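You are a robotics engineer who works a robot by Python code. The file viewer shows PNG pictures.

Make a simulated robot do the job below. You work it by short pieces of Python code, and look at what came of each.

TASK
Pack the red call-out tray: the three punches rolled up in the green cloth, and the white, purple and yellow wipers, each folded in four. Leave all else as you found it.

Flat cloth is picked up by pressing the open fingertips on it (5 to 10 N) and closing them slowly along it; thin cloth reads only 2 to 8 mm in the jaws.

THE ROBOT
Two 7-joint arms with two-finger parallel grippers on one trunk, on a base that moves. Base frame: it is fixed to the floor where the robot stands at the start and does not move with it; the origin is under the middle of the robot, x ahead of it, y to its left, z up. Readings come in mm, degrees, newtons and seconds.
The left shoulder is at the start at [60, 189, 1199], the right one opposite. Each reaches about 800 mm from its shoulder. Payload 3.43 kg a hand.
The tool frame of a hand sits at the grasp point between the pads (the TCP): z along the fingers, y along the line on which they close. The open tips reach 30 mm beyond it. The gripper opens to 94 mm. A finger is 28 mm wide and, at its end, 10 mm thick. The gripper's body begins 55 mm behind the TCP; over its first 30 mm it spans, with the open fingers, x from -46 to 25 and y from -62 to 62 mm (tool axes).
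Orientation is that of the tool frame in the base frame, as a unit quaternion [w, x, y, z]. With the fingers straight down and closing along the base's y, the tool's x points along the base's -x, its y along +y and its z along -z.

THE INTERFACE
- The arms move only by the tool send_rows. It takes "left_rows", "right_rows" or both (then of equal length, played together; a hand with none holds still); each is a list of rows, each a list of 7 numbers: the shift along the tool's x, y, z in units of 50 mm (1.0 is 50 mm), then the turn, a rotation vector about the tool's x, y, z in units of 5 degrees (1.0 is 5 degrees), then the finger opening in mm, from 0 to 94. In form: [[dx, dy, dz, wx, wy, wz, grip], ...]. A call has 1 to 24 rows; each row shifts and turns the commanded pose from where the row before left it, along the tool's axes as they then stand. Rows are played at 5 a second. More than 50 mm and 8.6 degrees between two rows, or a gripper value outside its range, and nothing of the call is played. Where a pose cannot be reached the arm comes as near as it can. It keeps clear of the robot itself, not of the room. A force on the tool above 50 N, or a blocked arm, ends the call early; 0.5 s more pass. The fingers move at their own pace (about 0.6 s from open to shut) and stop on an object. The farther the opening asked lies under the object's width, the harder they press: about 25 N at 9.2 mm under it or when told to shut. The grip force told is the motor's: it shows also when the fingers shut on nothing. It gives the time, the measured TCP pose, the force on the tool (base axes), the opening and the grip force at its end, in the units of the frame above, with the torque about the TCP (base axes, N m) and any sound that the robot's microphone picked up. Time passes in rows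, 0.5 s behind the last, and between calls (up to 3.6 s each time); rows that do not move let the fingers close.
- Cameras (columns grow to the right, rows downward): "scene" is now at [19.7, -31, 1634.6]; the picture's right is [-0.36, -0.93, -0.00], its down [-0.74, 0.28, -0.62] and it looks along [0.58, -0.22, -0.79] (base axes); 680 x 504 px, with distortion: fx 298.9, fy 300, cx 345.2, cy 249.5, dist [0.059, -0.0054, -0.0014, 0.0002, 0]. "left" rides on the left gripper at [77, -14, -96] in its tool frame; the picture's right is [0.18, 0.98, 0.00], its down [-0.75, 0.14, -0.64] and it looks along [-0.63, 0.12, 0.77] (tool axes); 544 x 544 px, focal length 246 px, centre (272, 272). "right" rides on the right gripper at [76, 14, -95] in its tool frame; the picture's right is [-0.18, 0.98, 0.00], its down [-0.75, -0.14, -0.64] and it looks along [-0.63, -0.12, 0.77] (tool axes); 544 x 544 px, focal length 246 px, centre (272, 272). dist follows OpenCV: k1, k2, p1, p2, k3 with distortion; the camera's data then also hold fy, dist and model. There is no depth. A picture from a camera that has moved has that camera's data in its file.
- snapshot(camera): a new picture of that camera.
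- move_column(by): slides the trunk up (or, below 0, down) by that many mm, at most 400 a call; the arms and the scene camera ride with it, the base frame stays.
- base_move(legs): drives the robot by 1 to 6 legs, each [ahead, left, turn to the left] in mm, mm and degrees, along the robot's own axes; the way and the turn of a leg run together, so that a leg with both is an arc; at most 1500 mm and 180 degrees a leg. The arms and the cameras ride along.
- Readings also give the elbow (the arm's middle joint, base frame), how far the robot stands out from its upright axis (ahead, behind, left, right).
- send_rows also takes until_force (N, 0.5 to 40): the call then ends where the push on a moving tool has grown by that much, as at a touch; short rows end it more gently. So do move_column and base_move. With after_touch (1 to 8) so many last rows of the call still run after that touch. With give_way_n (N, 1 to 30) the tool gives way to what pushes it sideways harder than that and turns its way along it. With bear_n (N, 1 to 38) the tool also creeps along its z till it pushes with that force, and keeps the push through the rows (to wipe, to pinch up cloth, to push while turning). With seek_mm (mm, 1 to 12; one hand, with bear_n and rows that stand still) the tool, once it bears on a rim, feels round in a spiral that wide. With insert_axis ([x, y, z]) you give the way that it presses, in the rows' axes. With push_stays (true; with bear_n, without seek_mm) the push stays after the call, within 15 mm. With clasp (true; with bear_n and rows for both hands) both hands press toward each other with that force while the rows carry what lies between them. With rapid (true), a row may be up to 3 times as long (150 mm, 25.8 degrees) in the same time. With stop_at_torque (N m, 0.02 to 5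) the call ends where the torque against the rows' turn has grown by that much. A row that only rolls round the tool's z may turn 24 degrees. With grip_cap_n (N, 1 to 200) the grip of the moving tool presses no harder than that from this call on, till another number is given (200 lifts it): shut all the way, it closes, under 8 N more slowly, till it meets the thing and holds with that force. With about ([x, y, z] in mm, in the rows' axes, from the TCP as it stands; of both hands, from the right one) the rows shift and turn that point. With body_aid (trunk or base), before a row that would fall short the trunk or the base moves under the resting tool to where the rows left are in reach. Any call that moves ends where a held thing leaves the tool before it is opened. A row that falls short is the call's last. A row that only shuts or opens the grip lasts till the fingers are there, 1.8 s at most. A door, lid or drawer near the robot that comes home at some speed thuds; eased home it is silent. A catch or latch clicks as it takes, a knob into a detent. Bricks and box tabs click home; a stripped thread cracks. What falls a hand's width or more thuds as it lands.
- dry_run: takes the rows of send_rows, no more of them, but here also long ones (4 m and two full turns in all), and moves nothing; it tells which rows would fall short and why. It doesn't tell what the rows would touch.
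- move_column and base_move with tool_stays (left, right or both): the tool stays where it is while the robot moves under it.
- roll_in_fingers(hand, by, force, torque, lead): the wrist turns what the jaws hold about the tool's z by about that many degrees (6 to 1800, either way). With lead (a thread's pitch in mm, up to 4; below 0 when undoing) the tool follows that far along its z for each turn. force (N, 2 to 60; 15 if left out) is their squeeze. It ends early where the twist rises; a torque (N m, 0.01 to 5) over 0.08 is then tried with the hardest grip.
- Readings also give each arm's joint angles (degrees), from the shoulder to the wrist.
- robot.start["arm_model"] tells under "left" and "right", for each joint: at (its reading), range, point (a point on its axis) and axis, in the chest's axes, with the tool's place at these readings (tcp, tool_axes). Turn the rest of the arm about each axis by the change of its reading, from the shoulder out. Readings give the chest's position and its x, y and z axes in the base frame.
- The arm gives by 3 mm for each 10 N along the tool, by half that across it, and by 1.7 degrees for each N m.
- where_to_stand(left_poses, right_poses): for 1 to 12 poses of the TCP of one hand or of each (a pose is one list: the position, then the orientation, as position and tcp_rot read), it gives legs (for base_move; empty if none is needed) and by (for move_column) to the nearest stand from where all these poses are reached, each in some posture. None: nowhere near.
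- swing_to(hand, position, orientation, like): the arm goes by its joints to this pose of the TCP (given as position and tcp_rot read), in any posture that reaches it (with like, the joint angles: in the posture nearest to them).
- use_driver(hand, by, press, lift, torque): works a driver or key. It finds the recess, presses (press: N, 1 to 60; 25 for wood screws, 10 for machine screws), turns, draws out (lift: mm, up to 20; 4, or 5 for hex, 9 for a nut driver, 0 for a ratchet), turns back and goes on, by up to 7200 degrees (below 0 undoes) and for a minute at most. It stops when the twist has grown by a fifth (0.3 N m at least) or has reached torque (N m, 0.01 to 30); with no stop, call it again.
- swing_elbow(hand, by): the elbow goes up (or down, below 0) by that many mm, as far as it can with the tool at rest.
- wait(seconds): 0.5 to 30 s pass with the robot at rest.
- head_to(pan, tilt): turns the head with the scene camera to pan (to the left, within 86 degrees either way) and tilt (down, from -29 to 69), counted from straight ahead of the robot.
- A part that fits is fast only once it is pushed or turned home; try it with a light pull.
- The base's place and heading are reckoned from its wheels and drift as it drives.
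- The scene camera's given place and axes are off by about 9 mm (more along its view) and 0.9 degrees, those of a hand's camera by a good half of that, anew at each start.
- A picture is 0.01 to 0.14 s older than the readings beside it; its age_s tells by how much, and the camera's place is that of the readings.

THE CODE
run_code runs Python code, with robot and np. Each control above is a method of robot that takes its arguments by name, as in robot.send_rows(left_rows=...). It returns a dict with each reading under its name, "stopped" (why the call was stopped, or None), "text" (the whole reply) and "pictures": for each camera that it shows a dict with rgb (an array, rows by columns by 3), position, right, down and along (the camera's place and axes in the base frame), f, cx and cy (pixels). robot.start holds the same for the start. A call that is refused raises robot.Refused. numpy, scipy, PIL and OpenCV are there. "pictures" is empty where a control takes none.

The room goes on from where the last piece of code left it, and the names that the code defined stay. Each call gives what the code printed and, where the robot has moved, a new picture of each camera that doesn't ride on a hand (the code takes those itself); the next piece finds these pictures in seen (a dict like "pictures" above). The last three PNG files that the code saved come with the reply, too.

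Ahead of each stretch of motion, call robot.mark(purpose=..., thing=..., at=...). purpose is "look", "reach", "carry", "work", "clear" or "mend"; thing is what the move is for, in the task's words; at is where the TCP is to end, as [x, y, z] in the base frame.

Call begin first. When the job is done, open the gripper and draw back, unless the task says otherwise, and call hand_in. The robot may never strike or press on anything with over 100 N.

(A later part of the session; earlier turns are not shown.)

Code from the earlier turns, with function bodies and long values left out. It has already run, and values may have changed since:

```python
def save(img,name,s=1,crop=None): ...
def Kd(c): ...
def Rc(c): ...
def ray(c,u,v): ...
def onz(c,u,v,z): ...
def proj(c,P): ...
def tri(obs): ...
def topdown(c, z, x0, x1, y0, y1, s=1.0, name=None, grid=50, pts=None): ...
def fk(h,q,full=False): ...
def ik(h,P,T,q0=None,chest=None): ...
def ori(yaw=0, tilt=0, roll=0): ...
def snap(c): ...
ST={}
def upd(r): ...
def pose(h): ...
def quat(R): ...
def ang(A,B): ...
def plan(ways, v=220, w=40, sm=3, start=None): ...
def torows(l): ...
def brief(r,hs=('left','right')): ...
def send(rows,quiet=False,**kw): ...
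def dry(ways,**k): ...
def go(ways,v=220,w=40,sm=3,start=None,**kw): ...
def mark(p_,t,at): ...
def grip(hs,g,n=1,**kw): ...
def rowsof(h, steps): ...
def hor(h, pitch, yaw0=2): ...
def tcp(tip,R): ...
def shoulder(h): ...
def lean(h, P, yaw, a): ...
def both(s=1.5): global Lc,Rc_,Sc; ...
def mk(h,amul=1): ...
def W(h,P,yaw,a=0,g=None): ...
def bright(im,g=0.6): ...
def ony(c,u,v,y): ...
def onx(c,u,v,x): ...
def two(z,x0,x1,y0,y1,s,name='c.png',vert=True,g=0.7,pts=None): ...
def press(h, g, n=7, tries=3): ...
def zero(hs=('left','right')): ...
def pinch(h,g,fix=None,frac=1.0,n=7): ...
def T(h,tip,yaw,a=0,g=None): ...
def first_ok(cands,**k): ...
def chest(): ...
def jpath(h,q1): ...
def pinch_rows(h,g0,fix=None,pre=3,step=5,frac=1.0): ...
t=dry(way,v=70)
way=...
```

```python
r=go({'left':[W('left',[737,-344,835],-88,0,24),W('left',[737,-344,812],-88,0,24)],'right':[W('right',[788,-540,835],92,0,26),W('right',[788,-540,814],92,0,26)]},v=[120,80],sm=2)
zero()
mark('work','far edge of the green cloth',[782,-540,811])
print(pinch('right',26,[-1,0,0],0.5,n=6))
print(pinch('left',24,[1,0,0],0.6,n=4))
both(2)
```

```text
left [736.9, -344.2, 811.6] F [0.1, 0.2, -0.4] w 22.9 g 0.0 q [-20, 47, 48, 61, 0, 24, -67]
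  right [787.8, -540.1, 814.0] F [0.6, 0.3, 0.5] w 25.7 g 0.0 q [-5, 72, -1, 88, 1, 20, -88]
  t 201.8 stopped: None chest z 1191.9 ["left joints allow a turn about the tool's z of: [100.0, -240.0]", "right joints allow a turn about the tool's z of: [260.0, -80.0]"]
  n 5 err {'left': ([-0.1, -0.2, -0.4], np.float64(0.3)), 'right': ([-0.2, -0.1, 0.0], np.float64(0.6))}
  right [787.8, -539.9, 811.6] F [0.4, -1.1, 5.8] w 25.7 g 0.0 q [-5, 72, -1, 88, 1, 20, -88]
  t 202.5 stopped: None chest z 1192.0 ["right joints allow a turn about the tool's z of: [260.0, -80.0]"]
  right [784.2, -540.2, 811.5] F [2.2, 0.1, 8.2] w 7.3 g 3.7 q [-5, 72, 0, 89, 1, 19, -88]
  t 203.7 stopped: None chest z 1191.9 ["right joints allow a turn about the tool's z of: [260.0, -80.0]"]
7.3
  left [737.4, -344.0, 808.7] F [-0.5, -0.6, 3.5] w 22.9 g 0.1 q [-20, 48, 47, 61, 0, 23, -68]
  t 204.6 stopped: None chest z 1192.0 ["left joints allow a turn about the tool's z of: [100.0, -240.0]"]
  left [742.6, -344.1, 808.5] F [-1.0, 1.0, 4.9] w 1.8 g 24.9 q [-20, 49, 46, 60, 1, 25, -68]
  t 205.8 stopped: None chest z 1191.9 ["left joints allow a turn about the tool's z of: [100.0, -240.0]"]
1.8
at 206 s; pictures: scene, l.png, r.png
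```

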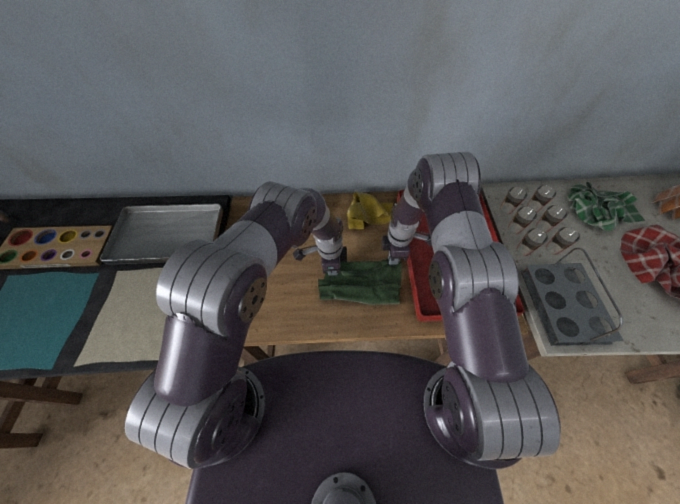

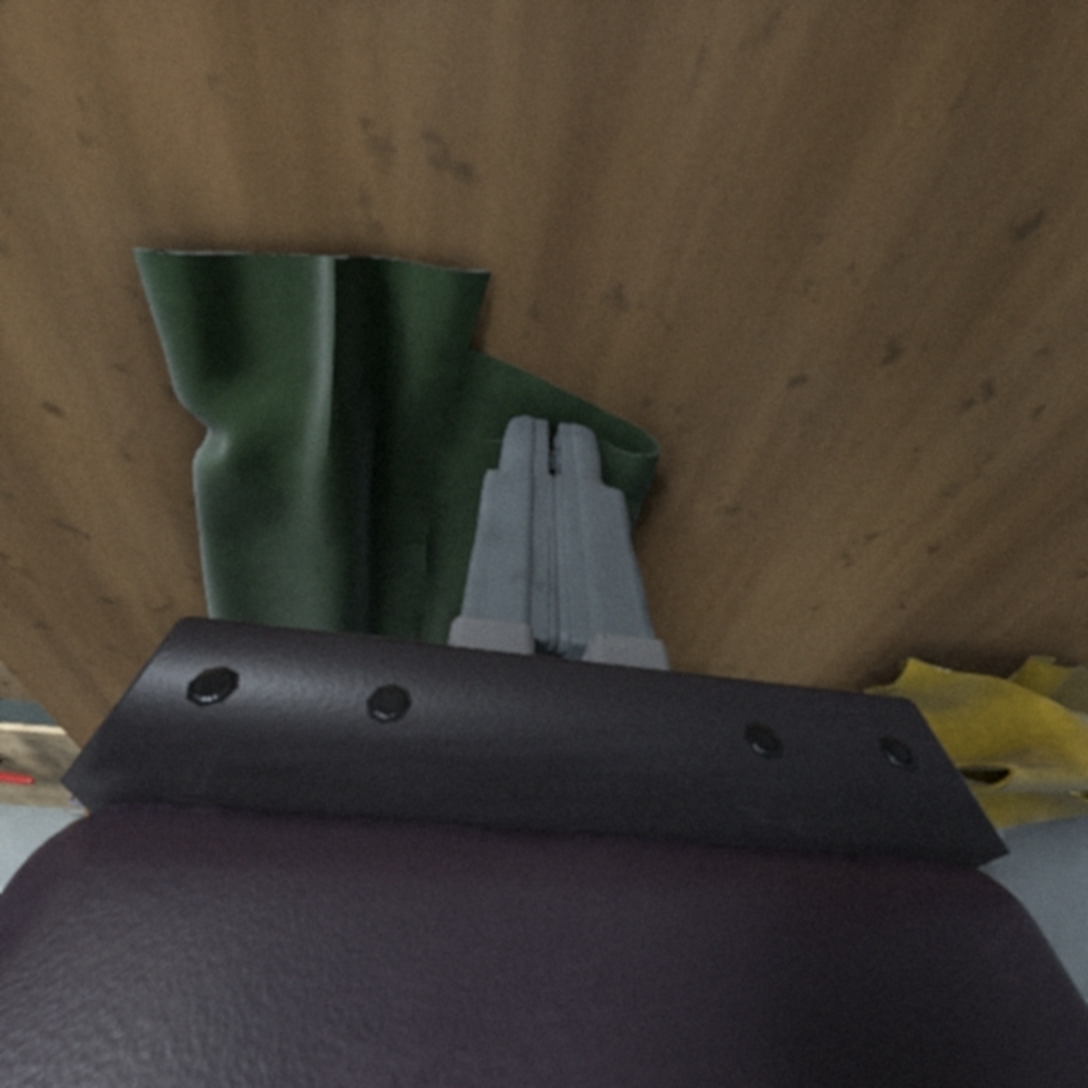

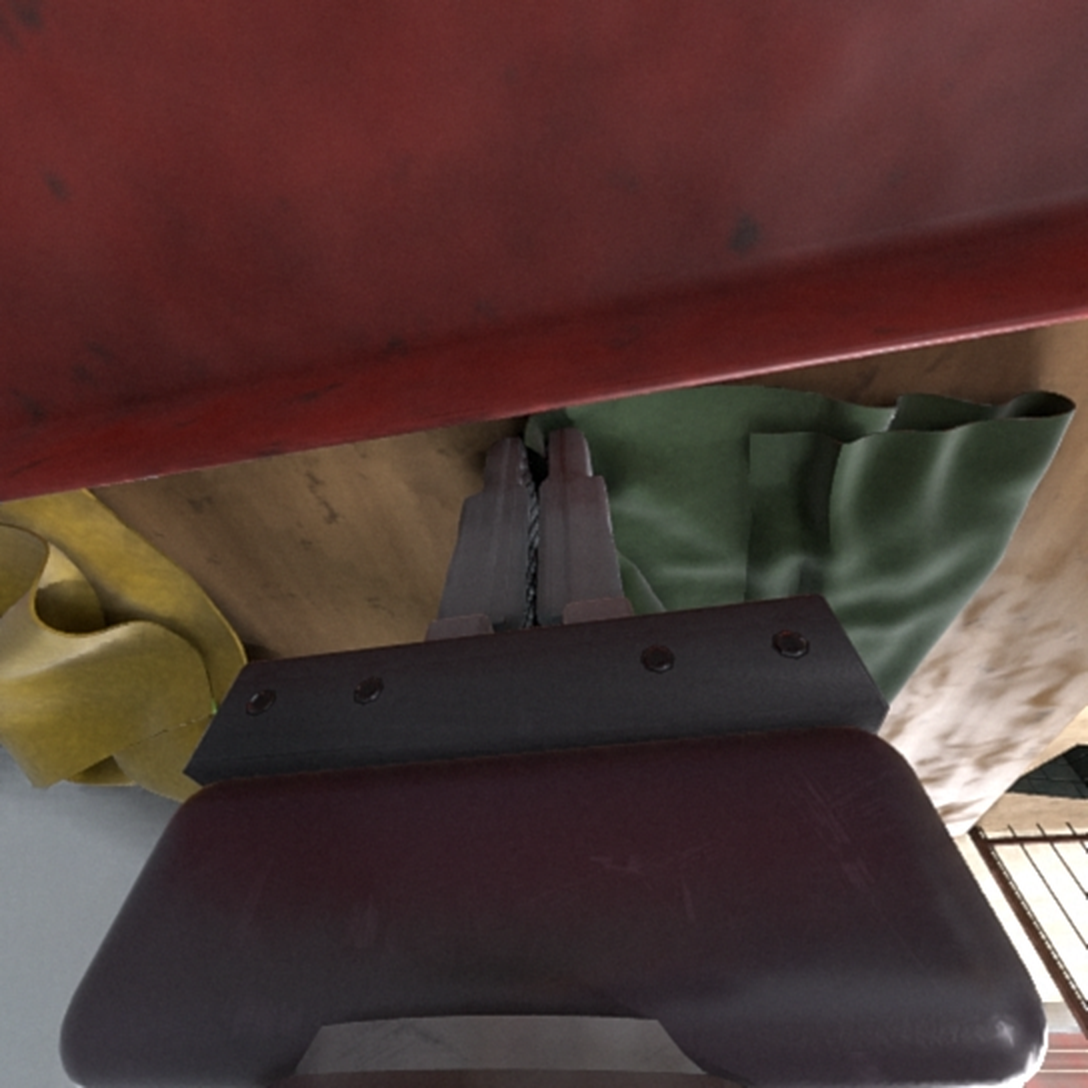

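```python
way={'left':[T('left',[752,-342,785],-88,0,0),T('left',[772,-328,812],-88,0),T('left',[745,-316,856],-88,0)],
     'right':[T('right',[786,-540,788],92,0,0),T('right',[800,-535,822],90,0),T('right',[765,-530,880],88,0)]}
mark('work','green cloth: second turn round the punches',[572,-526,816])
r=go(way,v=[25,90,110],sm=2);both(2)
save(bright(Sc['rgb']),'s.png',5,(270,200,450,340))
```

```text
left [745.2, -315.9, 885.1] F [-0.1, -1.3, -0.4] w 1.8 g 25.0 q [-16, 34, 47, 70, 0, 28, -72]
  right [763.4, -529.0, 907.3] F [-0.2, 2.1, -0.3] w 2.0 g 22.7 q [-7, 54, 0, 102, -1, 23, -81]
  t 208.1 stopped: None chest z 1191.8 ["left joints allow a turn about the tool's z of: [100.0, -240.0]", "right joints allow a turn about the tool's z of: [250.0, -90.0]"]
  n 9 err {'left': ([0.2, 0.1, -0.9], np.float64(0.6)), 'right': ([-1.6, 1.0, -2.7], np.float64(0.3))}
at 208 s; pictures: scene, l.png, r.png, s.png
```

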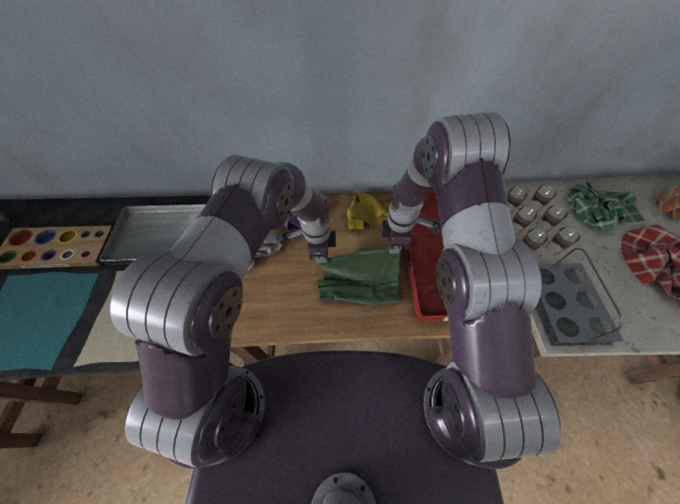

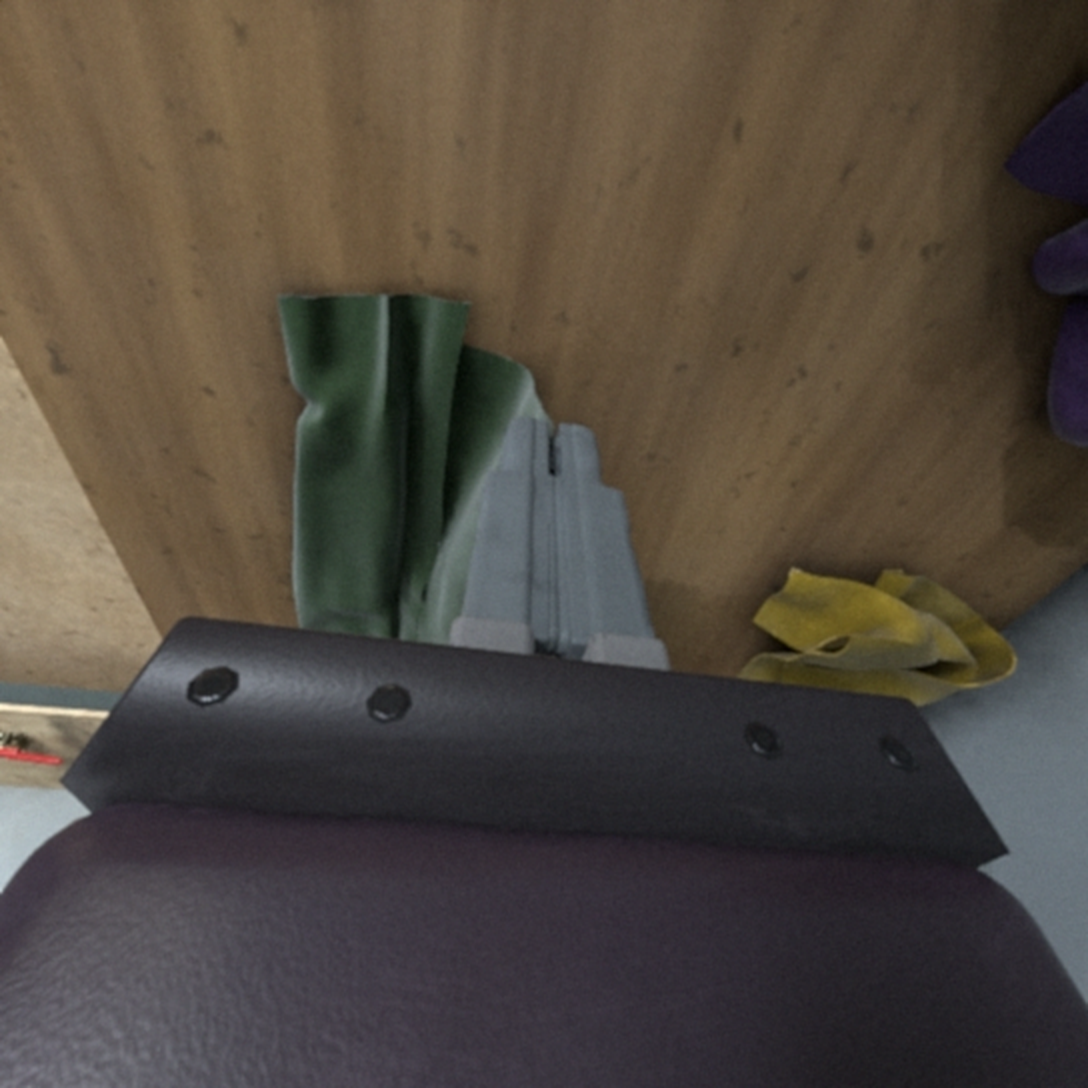

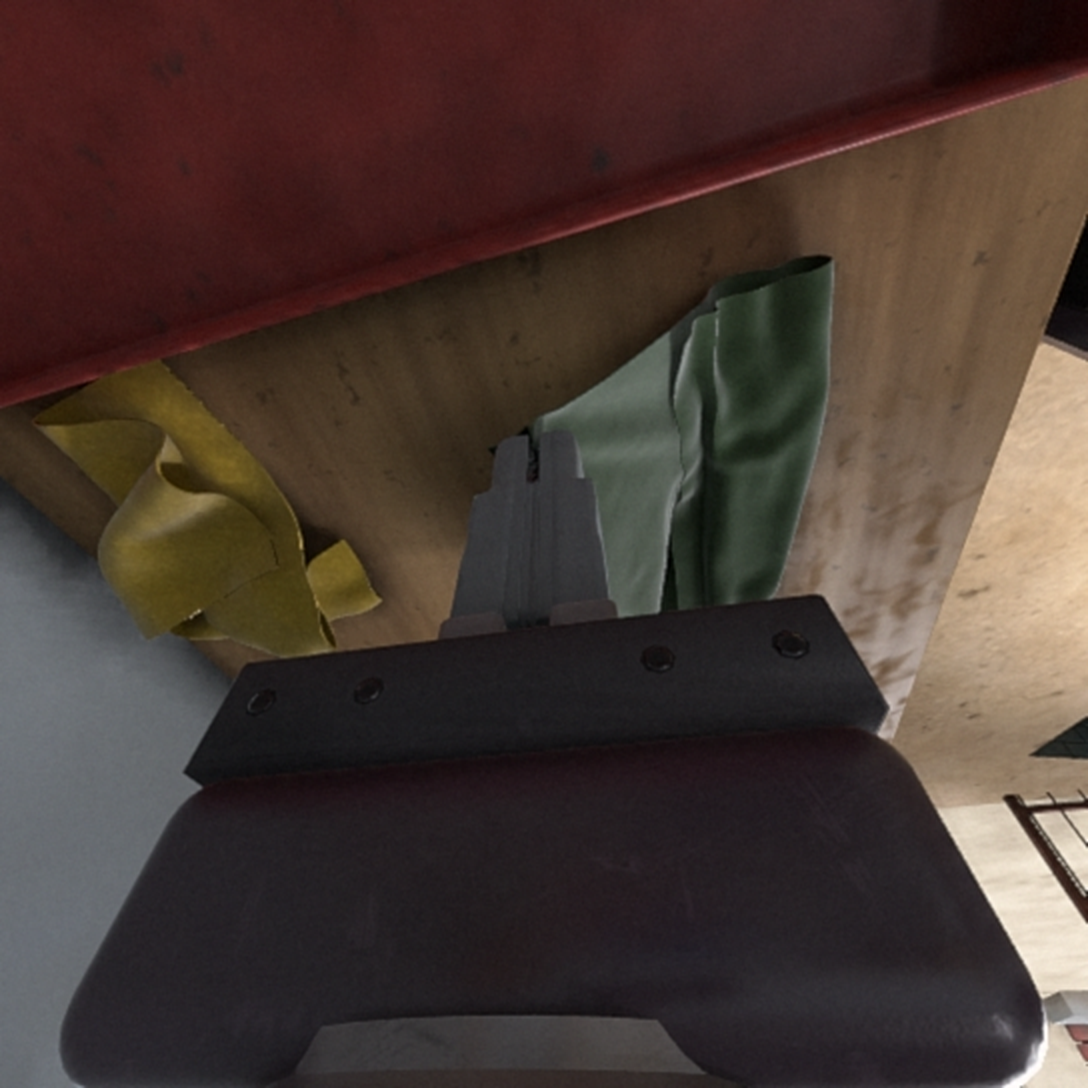

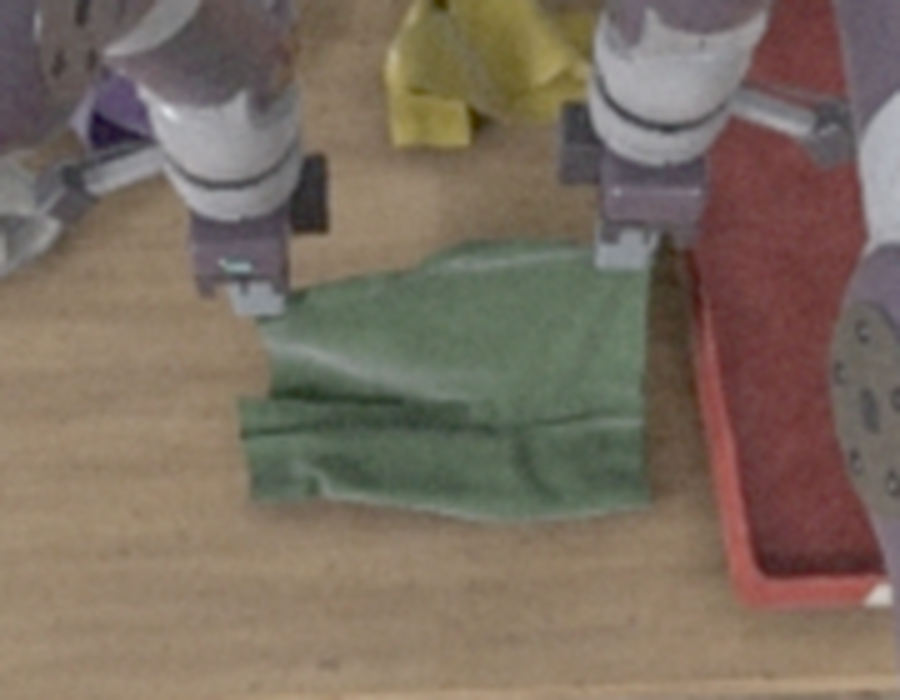

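```python
way={'left':[T('left',[690,-317,868],-88,0,0),T('left',[640,-318,848],-88,0),T('left',[610,-319,812],-88,0)],
     'right':[T('right',[695,-527,893],88,0,0),T('right',[625,-526,862],88,0),T('right',[582,-525,805],88,0)]}
t=dry(way,v=110)
if 'short' not in t:
    r=go(way,v=110);both(2)
    save(bright(Sc['rgb']),'s.png',5,(270,200,450,340))
```

```text
12 rows: every row is in reach
  left [610.3, -319.3, 841.7] F [-0.1, -0.1, -0.4] w 1.8 g 24.9 q [-25, 25, 63, 86, -4, 6, -58]
  right [582.4, -525.2, 835.6] F [0.7, 0.6, 0.4] w 2.0 g 23.2 q [-12, 51, 22, 124, 0, -17, -76]
  t 210.9 stopped: None chest z 1198.3 ["left joints allow a turn about the tool's z of: [270.0, -230.0]", "right joints allow a turn about the tool's z of: [240.0, -90.0]"]
  n 12 err {'left': ([0.3, -0.3, -0.3], np.float64(0.6)), 'right': ([0.4, -0.2, 0.6], np.float64(0.2))}
at 211 s; pictures: scene, l.png, r.png, s.png
```

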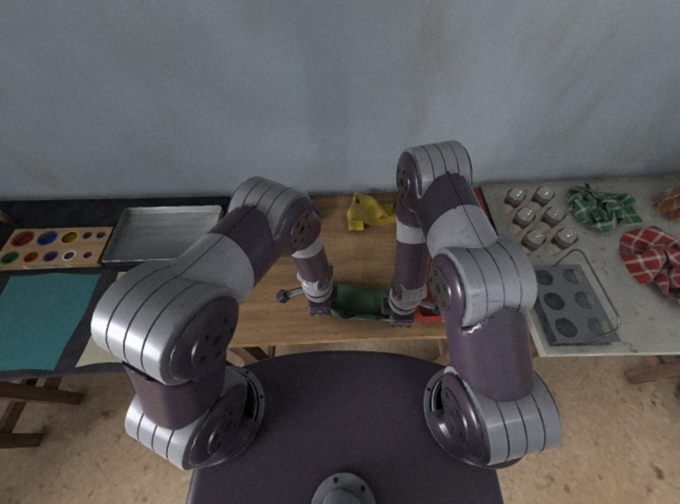

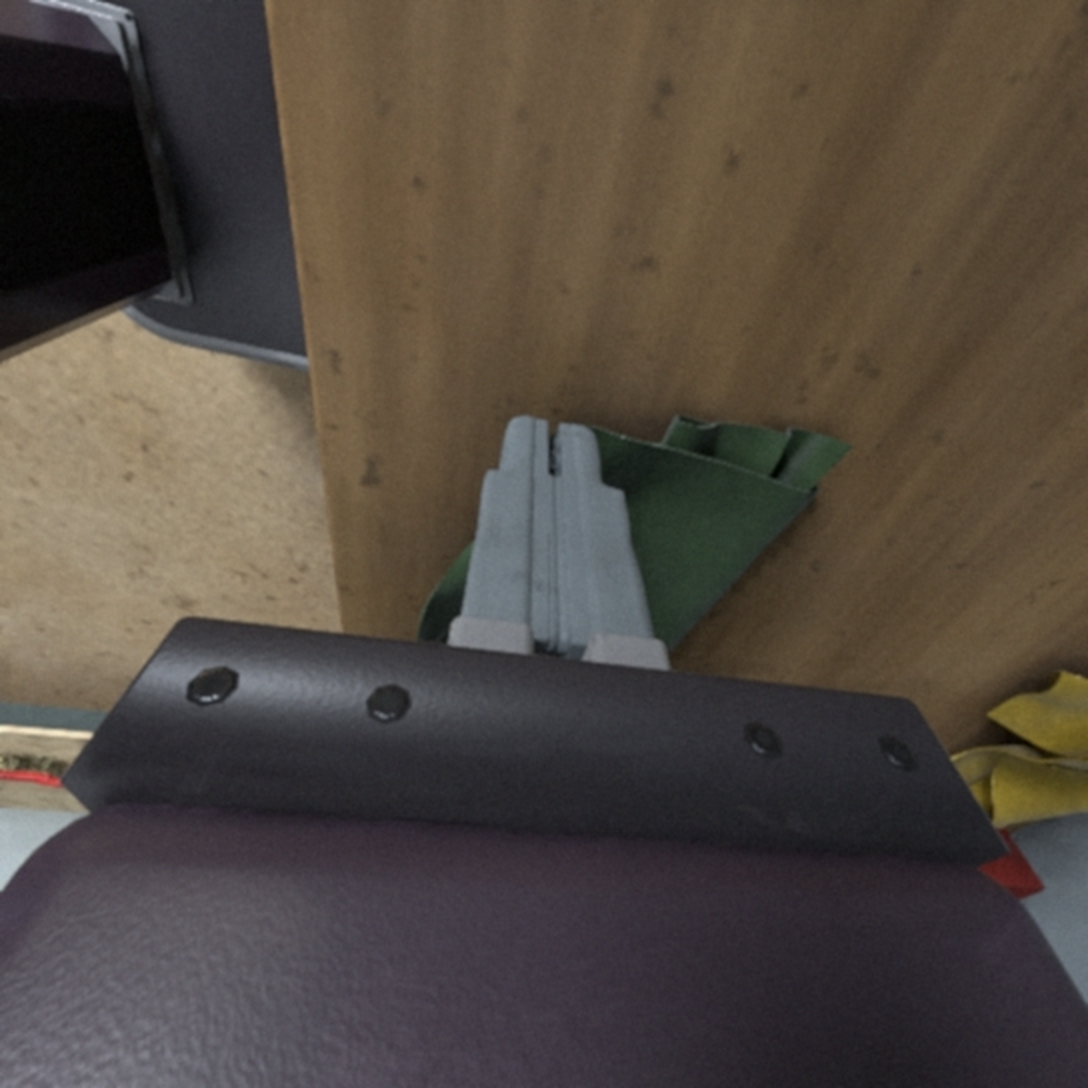

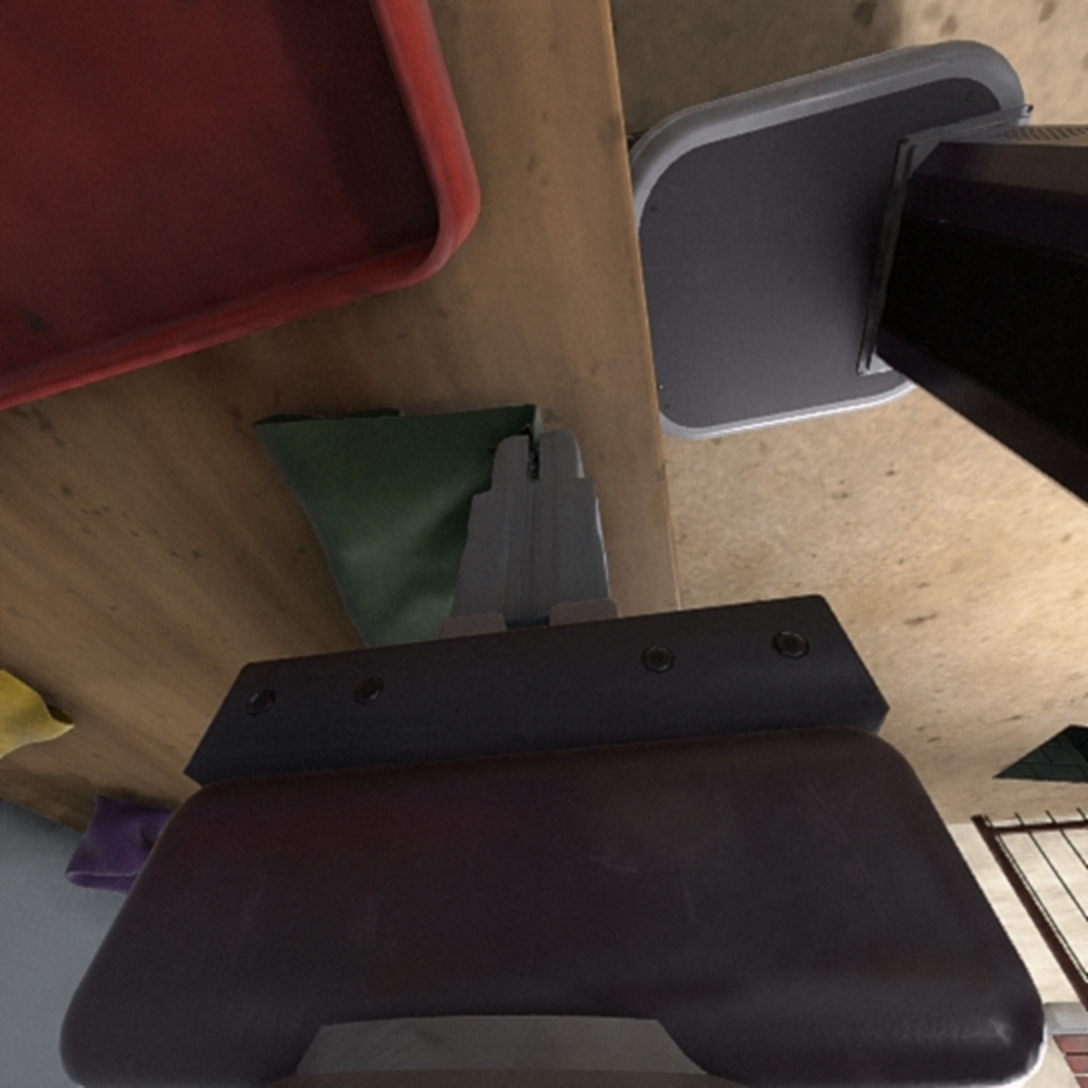

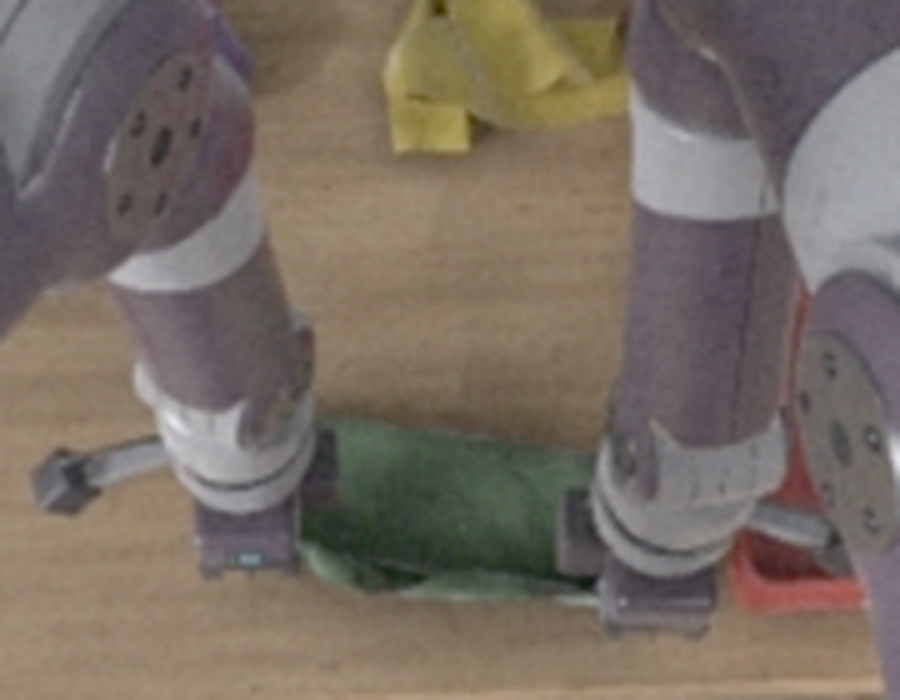

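```python
way={'left':[T('left',[603,-318,790],-88,0,0)],'right':[T('right',[577,-526,788],88,0,0)]}
r=go(way,v=60,sm=2)
mark('reach','the roll',[660,-378,810])
way={'left':[T('left',[597,-318,790],-88,0,16),T('left',[580,-318,791],-88,0,24),T('left',[585,-322,830],-88,0,34),T('left',[660,-360,838],-92,0,72)],
     'right':[T('right',[571,-526,788],88,0,16),T('right',[554,-526,789],88,0,24),T('right',[560,-524,830],88,0,34),T('right',[655,-508,838],88,0,72)]}
t=dry(way,v=[30,70,130,160],sm=1)
if 'short' not in t:
    r=go(way,v=[30,70,130,160],sm=1);both(2)
    two(788,540,740,-580,-280,3)
```

```text
left [602.7, -318.0, 820.3] F [0.2, -0.1, -0.3] w 1.8 g 25.1 q [-25, 28, 65, 84, 3, 3, -66]
  right [577.3, -525.1, 818.9] F [1.1, 0.6, 4.3] w 2.0 g 23.5 q [-13, 54, 22, 123, 1, -19, -76]
  t 212.2 stopped: None chest z 1194.4 ["left joints allow a turn about the tool's z of: [270.0, -360.0]", "right joints allow a turn about the tool's z of: [240.0, -90.0]"]
  n 3 err {'left': ([-0.3, 0.0, 0.3], np.float64(0.3)), 'right': ([0.3, 0.9, 0.9], np.float64(0.3))}
7 rows: every row is in reach
  left [659.9, -360.0, 867.8] F [-0.2, 0.2, -0.4] w 71.7 g 0.1 q [-27, 24, 63, 73, -1, 19, -64]
  right [654.4, -508.8, 866.6] F [0.6, 0.5, 0.0] w 71.7 g 0.0 q [-13, 52, 9, 119, -8, 0, -67]
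  t 214.4 stopped: None chest z 1198.3 ["left joints allow a turn about the tool's z of: [100.0, -230.0]", "right joints allow a turn about the tool's z of: [250.0, -260.0]"]
  n 7 err {'left': ([-0.1, 0.0, -0.2], np.float64(0.3)), 'right': ([-0.6, -0.8, -1.4], np.float64(0.5))}
at 214 s; pictures: scene, l.png, r.png, c.png
```

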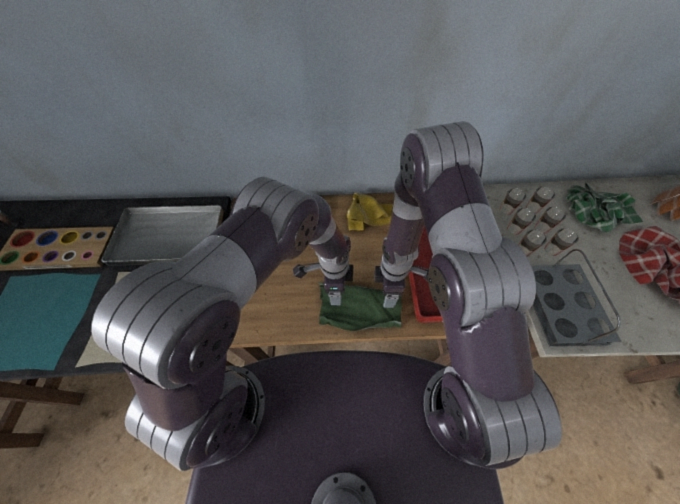

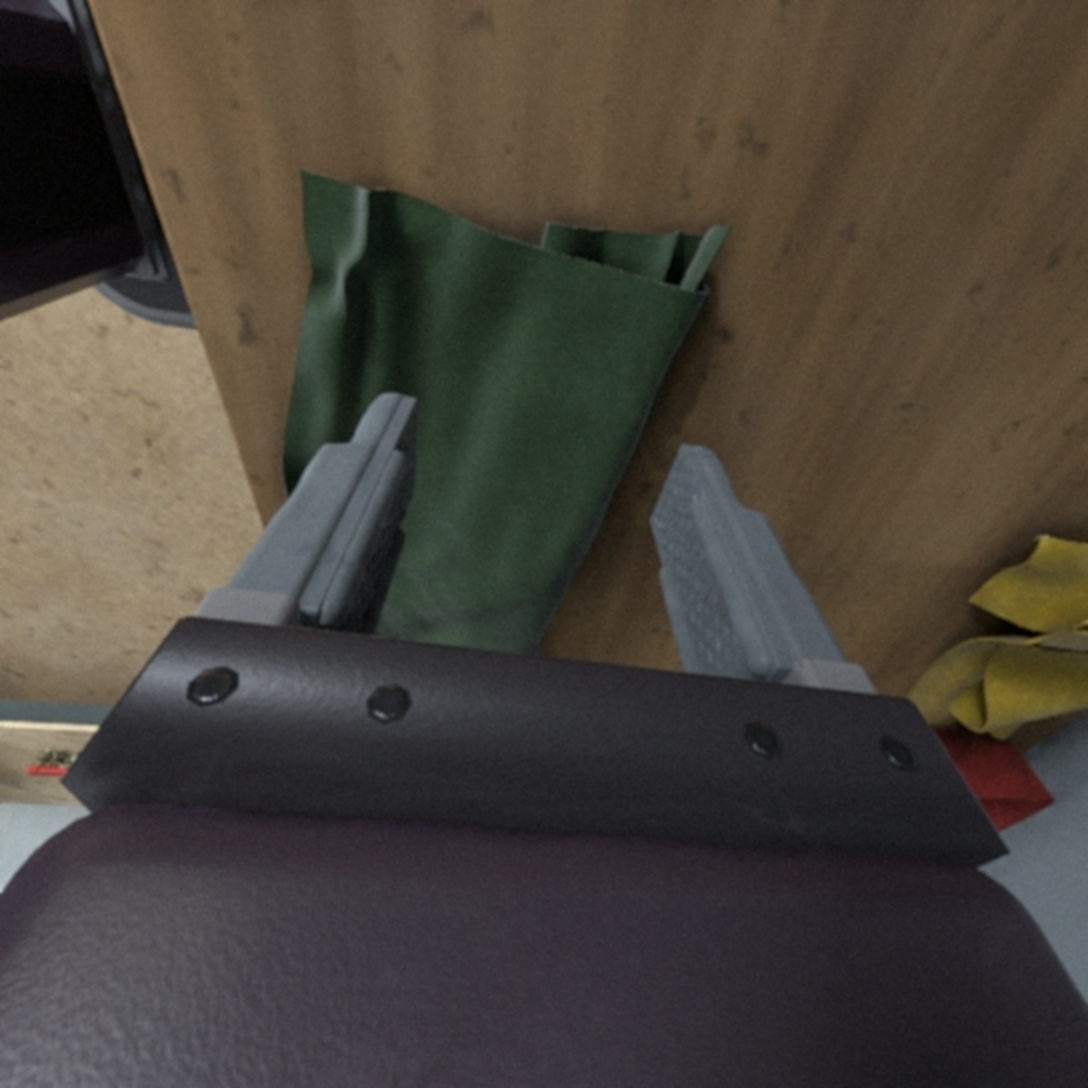

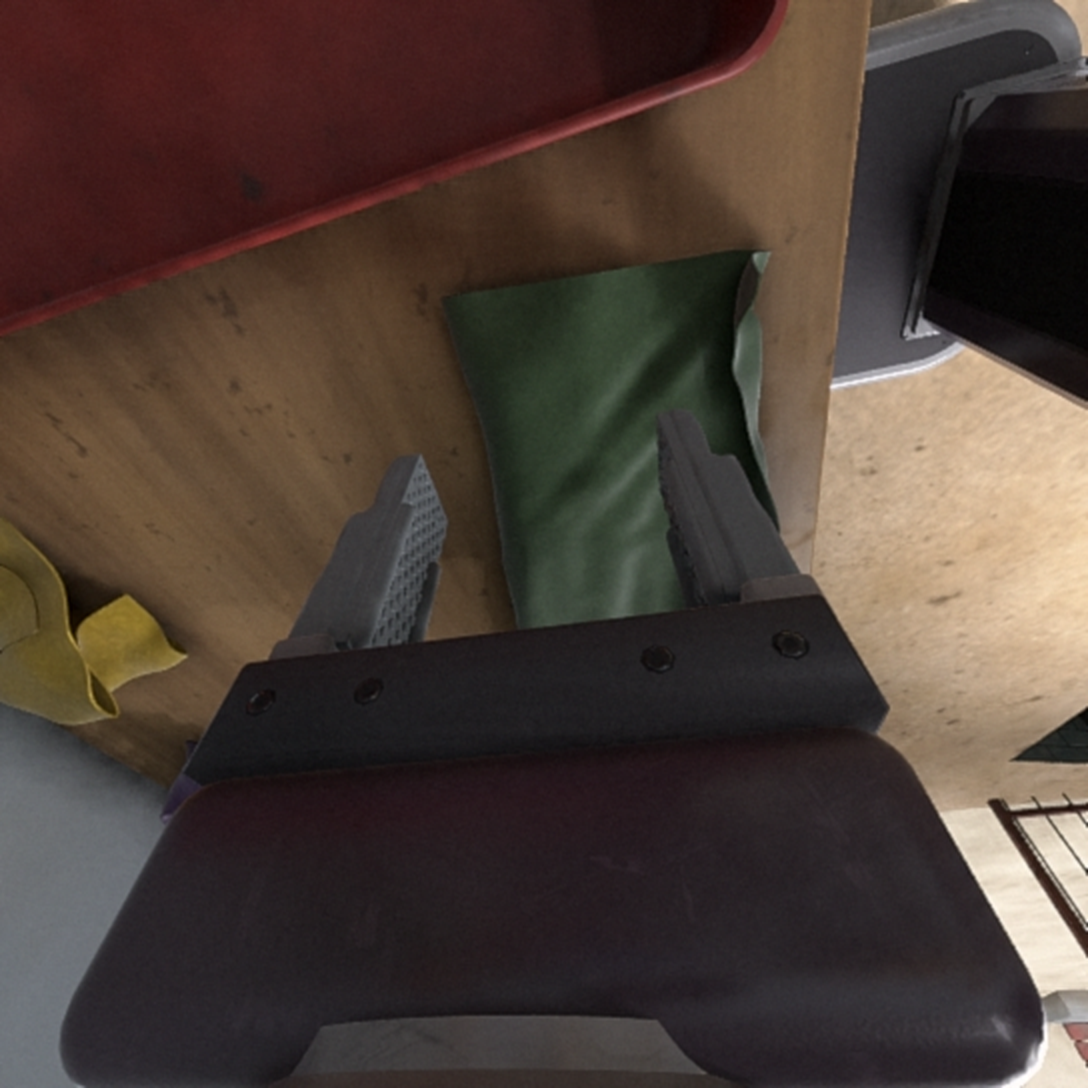

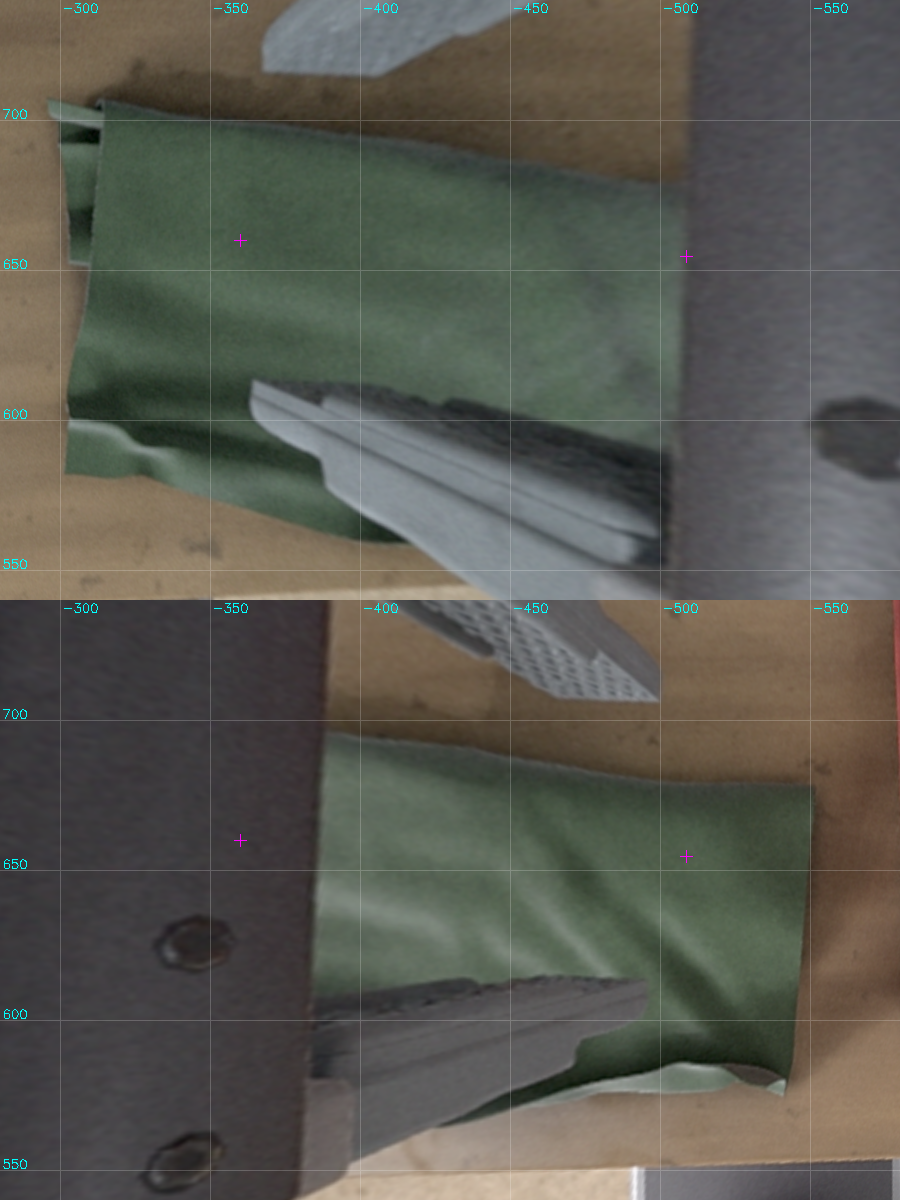

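```python
way={'left':[W('left',[668,-378,850],-97,0,78),W('left',[668,-378,828],-97,0,78)],'right':[W('right',[653,-498,851],83,0,78),W('right',[653,-498,830],83,0,78)]}
t=dry(way,v=80,sm=2)
if 'short' not in t:
    r=go(way,v=80,sm=2)
    r=go({'left':[W('left',[668,-378,809.7],-97,0,78)],'right':[W('right',[653,-498,812.3],83,0,78)]},v=25,sm=1,until_force=4)
    both(2)
```

```text
5 rows: every row is in reach
  left [668.4, -377.6, 828.3] F [0.0, 0.3, -0.5] w 78.1 g 0.1 q [-29, 35, 60, 66, 1, 19, -69]
  right [651.7, -497.4, 829.9] F [0.3, 0.3, 0.1] w 77.9 g 0.1 q [-15, 57, 14, 113, 3, -3, -71]
  t 216.1 stopped: None chest z 1198.3 ["left joints allow a turn about the tool's z of: [100.0, -240.0]", "right joints allow a turn about the tool's z of: [360.0, -100.0]"]
  n 5 err {'left': ([0.4, 0.4, 0.3], np.float64(0.3)), 'right': ([-1.3, 0.6, -0.1], np.float64(0.3))}
  left [668.0, -378.5, 809.4] F [0.1, -0.1, 0.2] w 78.1 g 0.1 q [-29, 39, 60, 63, 1, 18, -68]
  right [654.0, -498.6, 811.9] F [-0.1, -0.2, 0.3] w 77.9 g 0.0 q [-14, 60, 14, 110, 2, -4, -71]
  t 217.3 stopped: None chest z 1198.3 ["left joints allow a turn about the tool's z of: [100.0, -240.0]", "right joints allow a turn about the tool's z of: [360.0, -100.0]"]
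  n 4 err {'left': ([0.0, -0.5, -0.3], np.float64(0.3)), 'right': ([1.0, -0.6, -0.4], np.float64(0.4))}
at 217 s; pictures: scene, l.png, r.png
```

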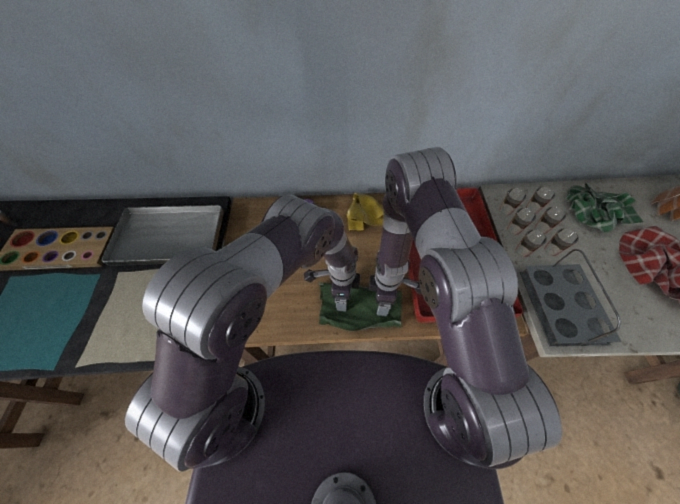

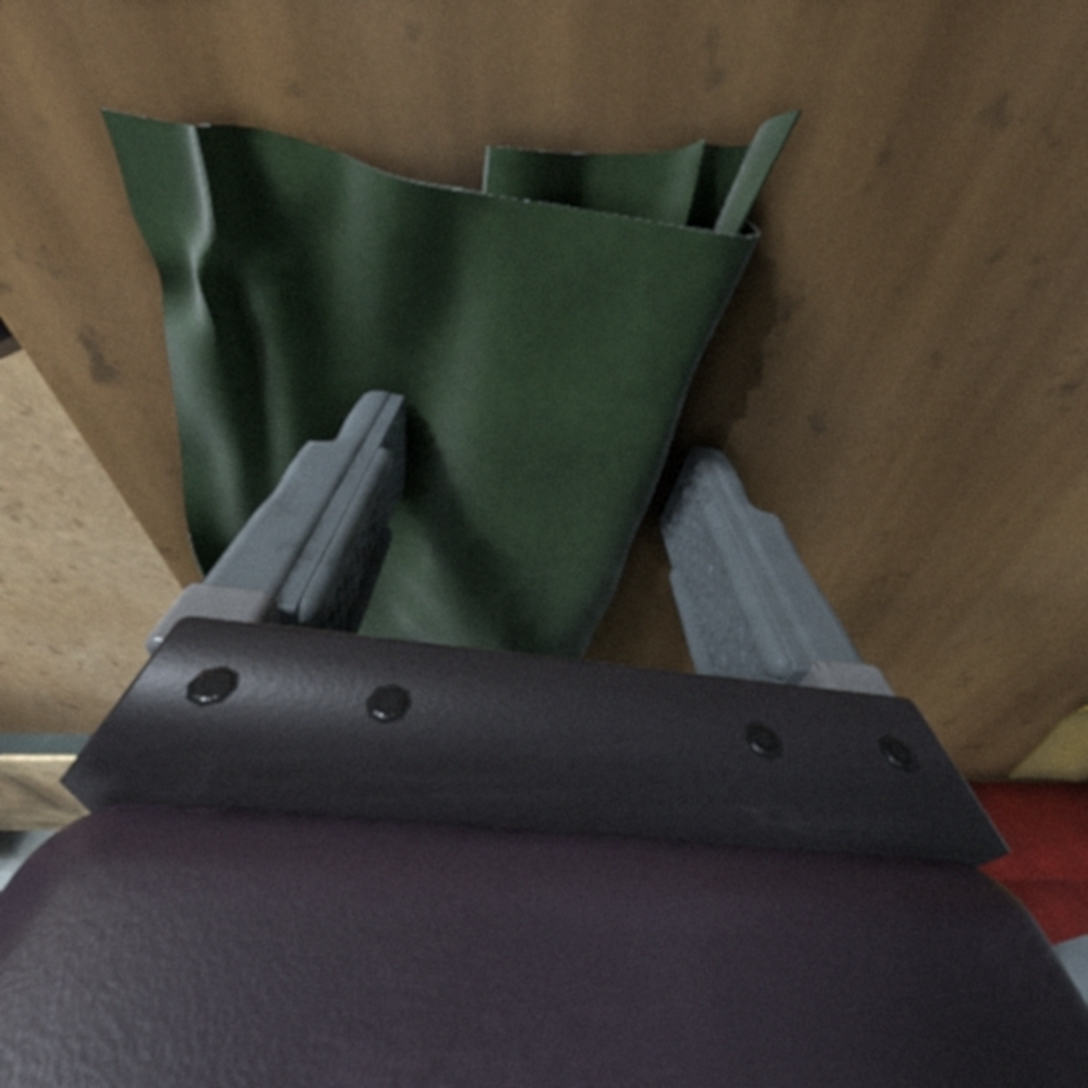

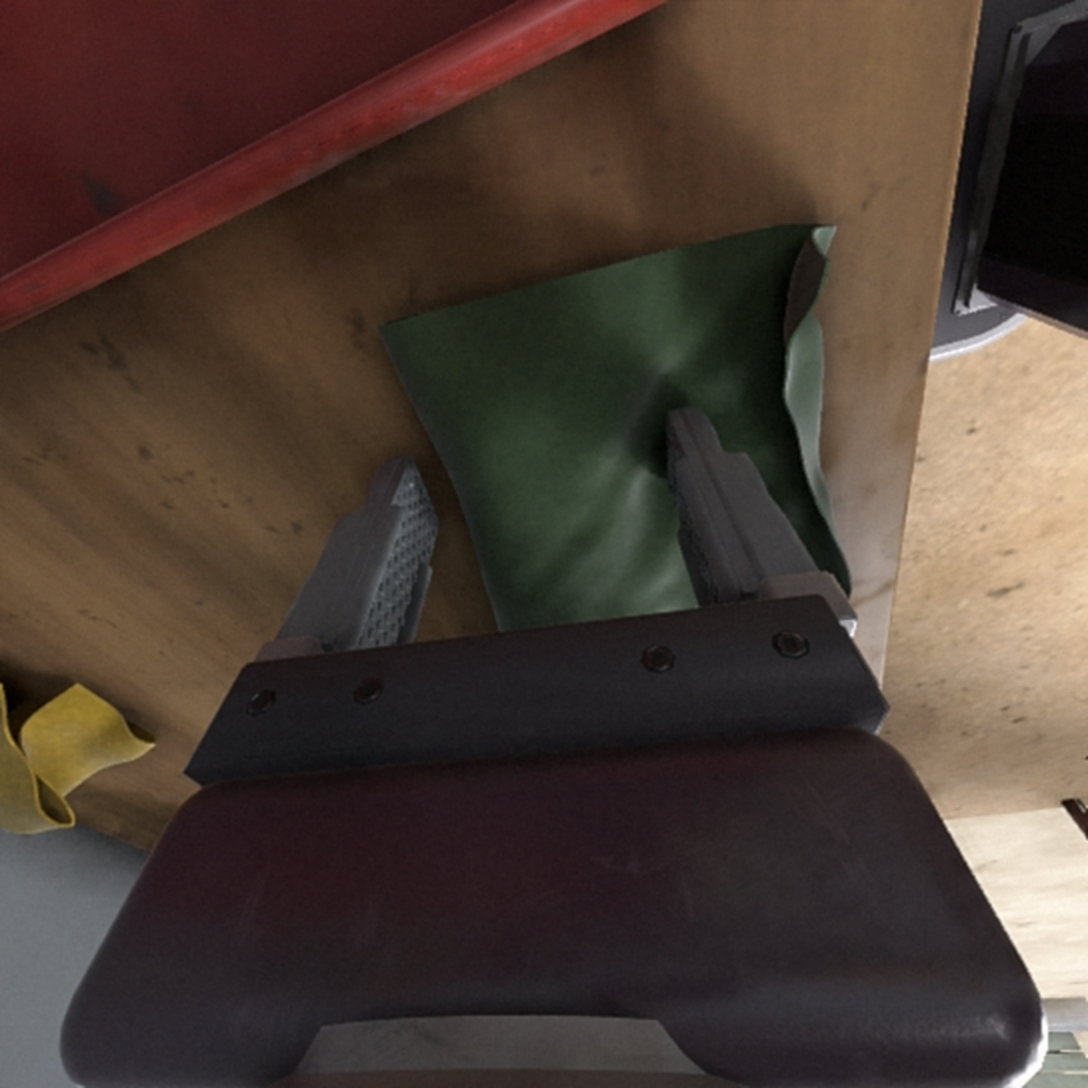

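```python
r=grip(['left','right'],[66,56,46,34,0,0])
mark('carry','the roll',[668,-795,816])
PL=pose('left')[0];PR=pose('right')[0]
if min(ST['left_gripper_width'],ST['right_gripper_width'])>20:
    r=go({'left':[W('left',PL+[0,0,22],-97,0,0)],'right':[W('right',PR+[0,0,22],83,0,0)]},v=45,sm=2)
both(2)
save(bright(Sc['rgb']),'s.png',5,(270,200,450,340))
```

```text
left [667.7, -378.6, 809.2] F [0.2, 0.4, 0.1] w 40.7 g 25.3 q [-30, 39, 60, 63, -1, 18, -66]
  right [653.7, -498.6, 812.2] F [0.7, 0.1, 0.0] w 41.4 g 25.0 q [-14, 60, 14, 110, 0, -4, -69]
  t 219.8 stopped: None chest z 1198.3 ["left joints allow a turn about the tool's z of: [100.0, -240.0]", "right joints allow a turn about the tool's z of: [360.0, -100.0]"]
  left [668.0, -378.2, 830.6] F [0.2, 0.3, -2.4] w 40.7 g 24.3 q [-29, 35, 60, 66, 0, 19, -68]
  right [653.9, -498.5, 833.8] F [-0.1, -0.5, -2.7] w 40.9 g 24.6 q [-14, 56, 14, 113, 1, -2, -70]
  t 221.2 stopped: None chest z 1198.3 ["left joints allow a turn about the tool's z of: [100.0, -240.0]", "right joints allow a turn about the tool's z of: [360.0, -100.0]"]
  n 4 err {'left': ([0.3, 0.4, -0.6], np.float64(0.1)), 'right': ([0.2, 0.1, -0.4], np.float64(0.3))}
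at 221 s; pictures: scene, l.png, r.png, s.png
```

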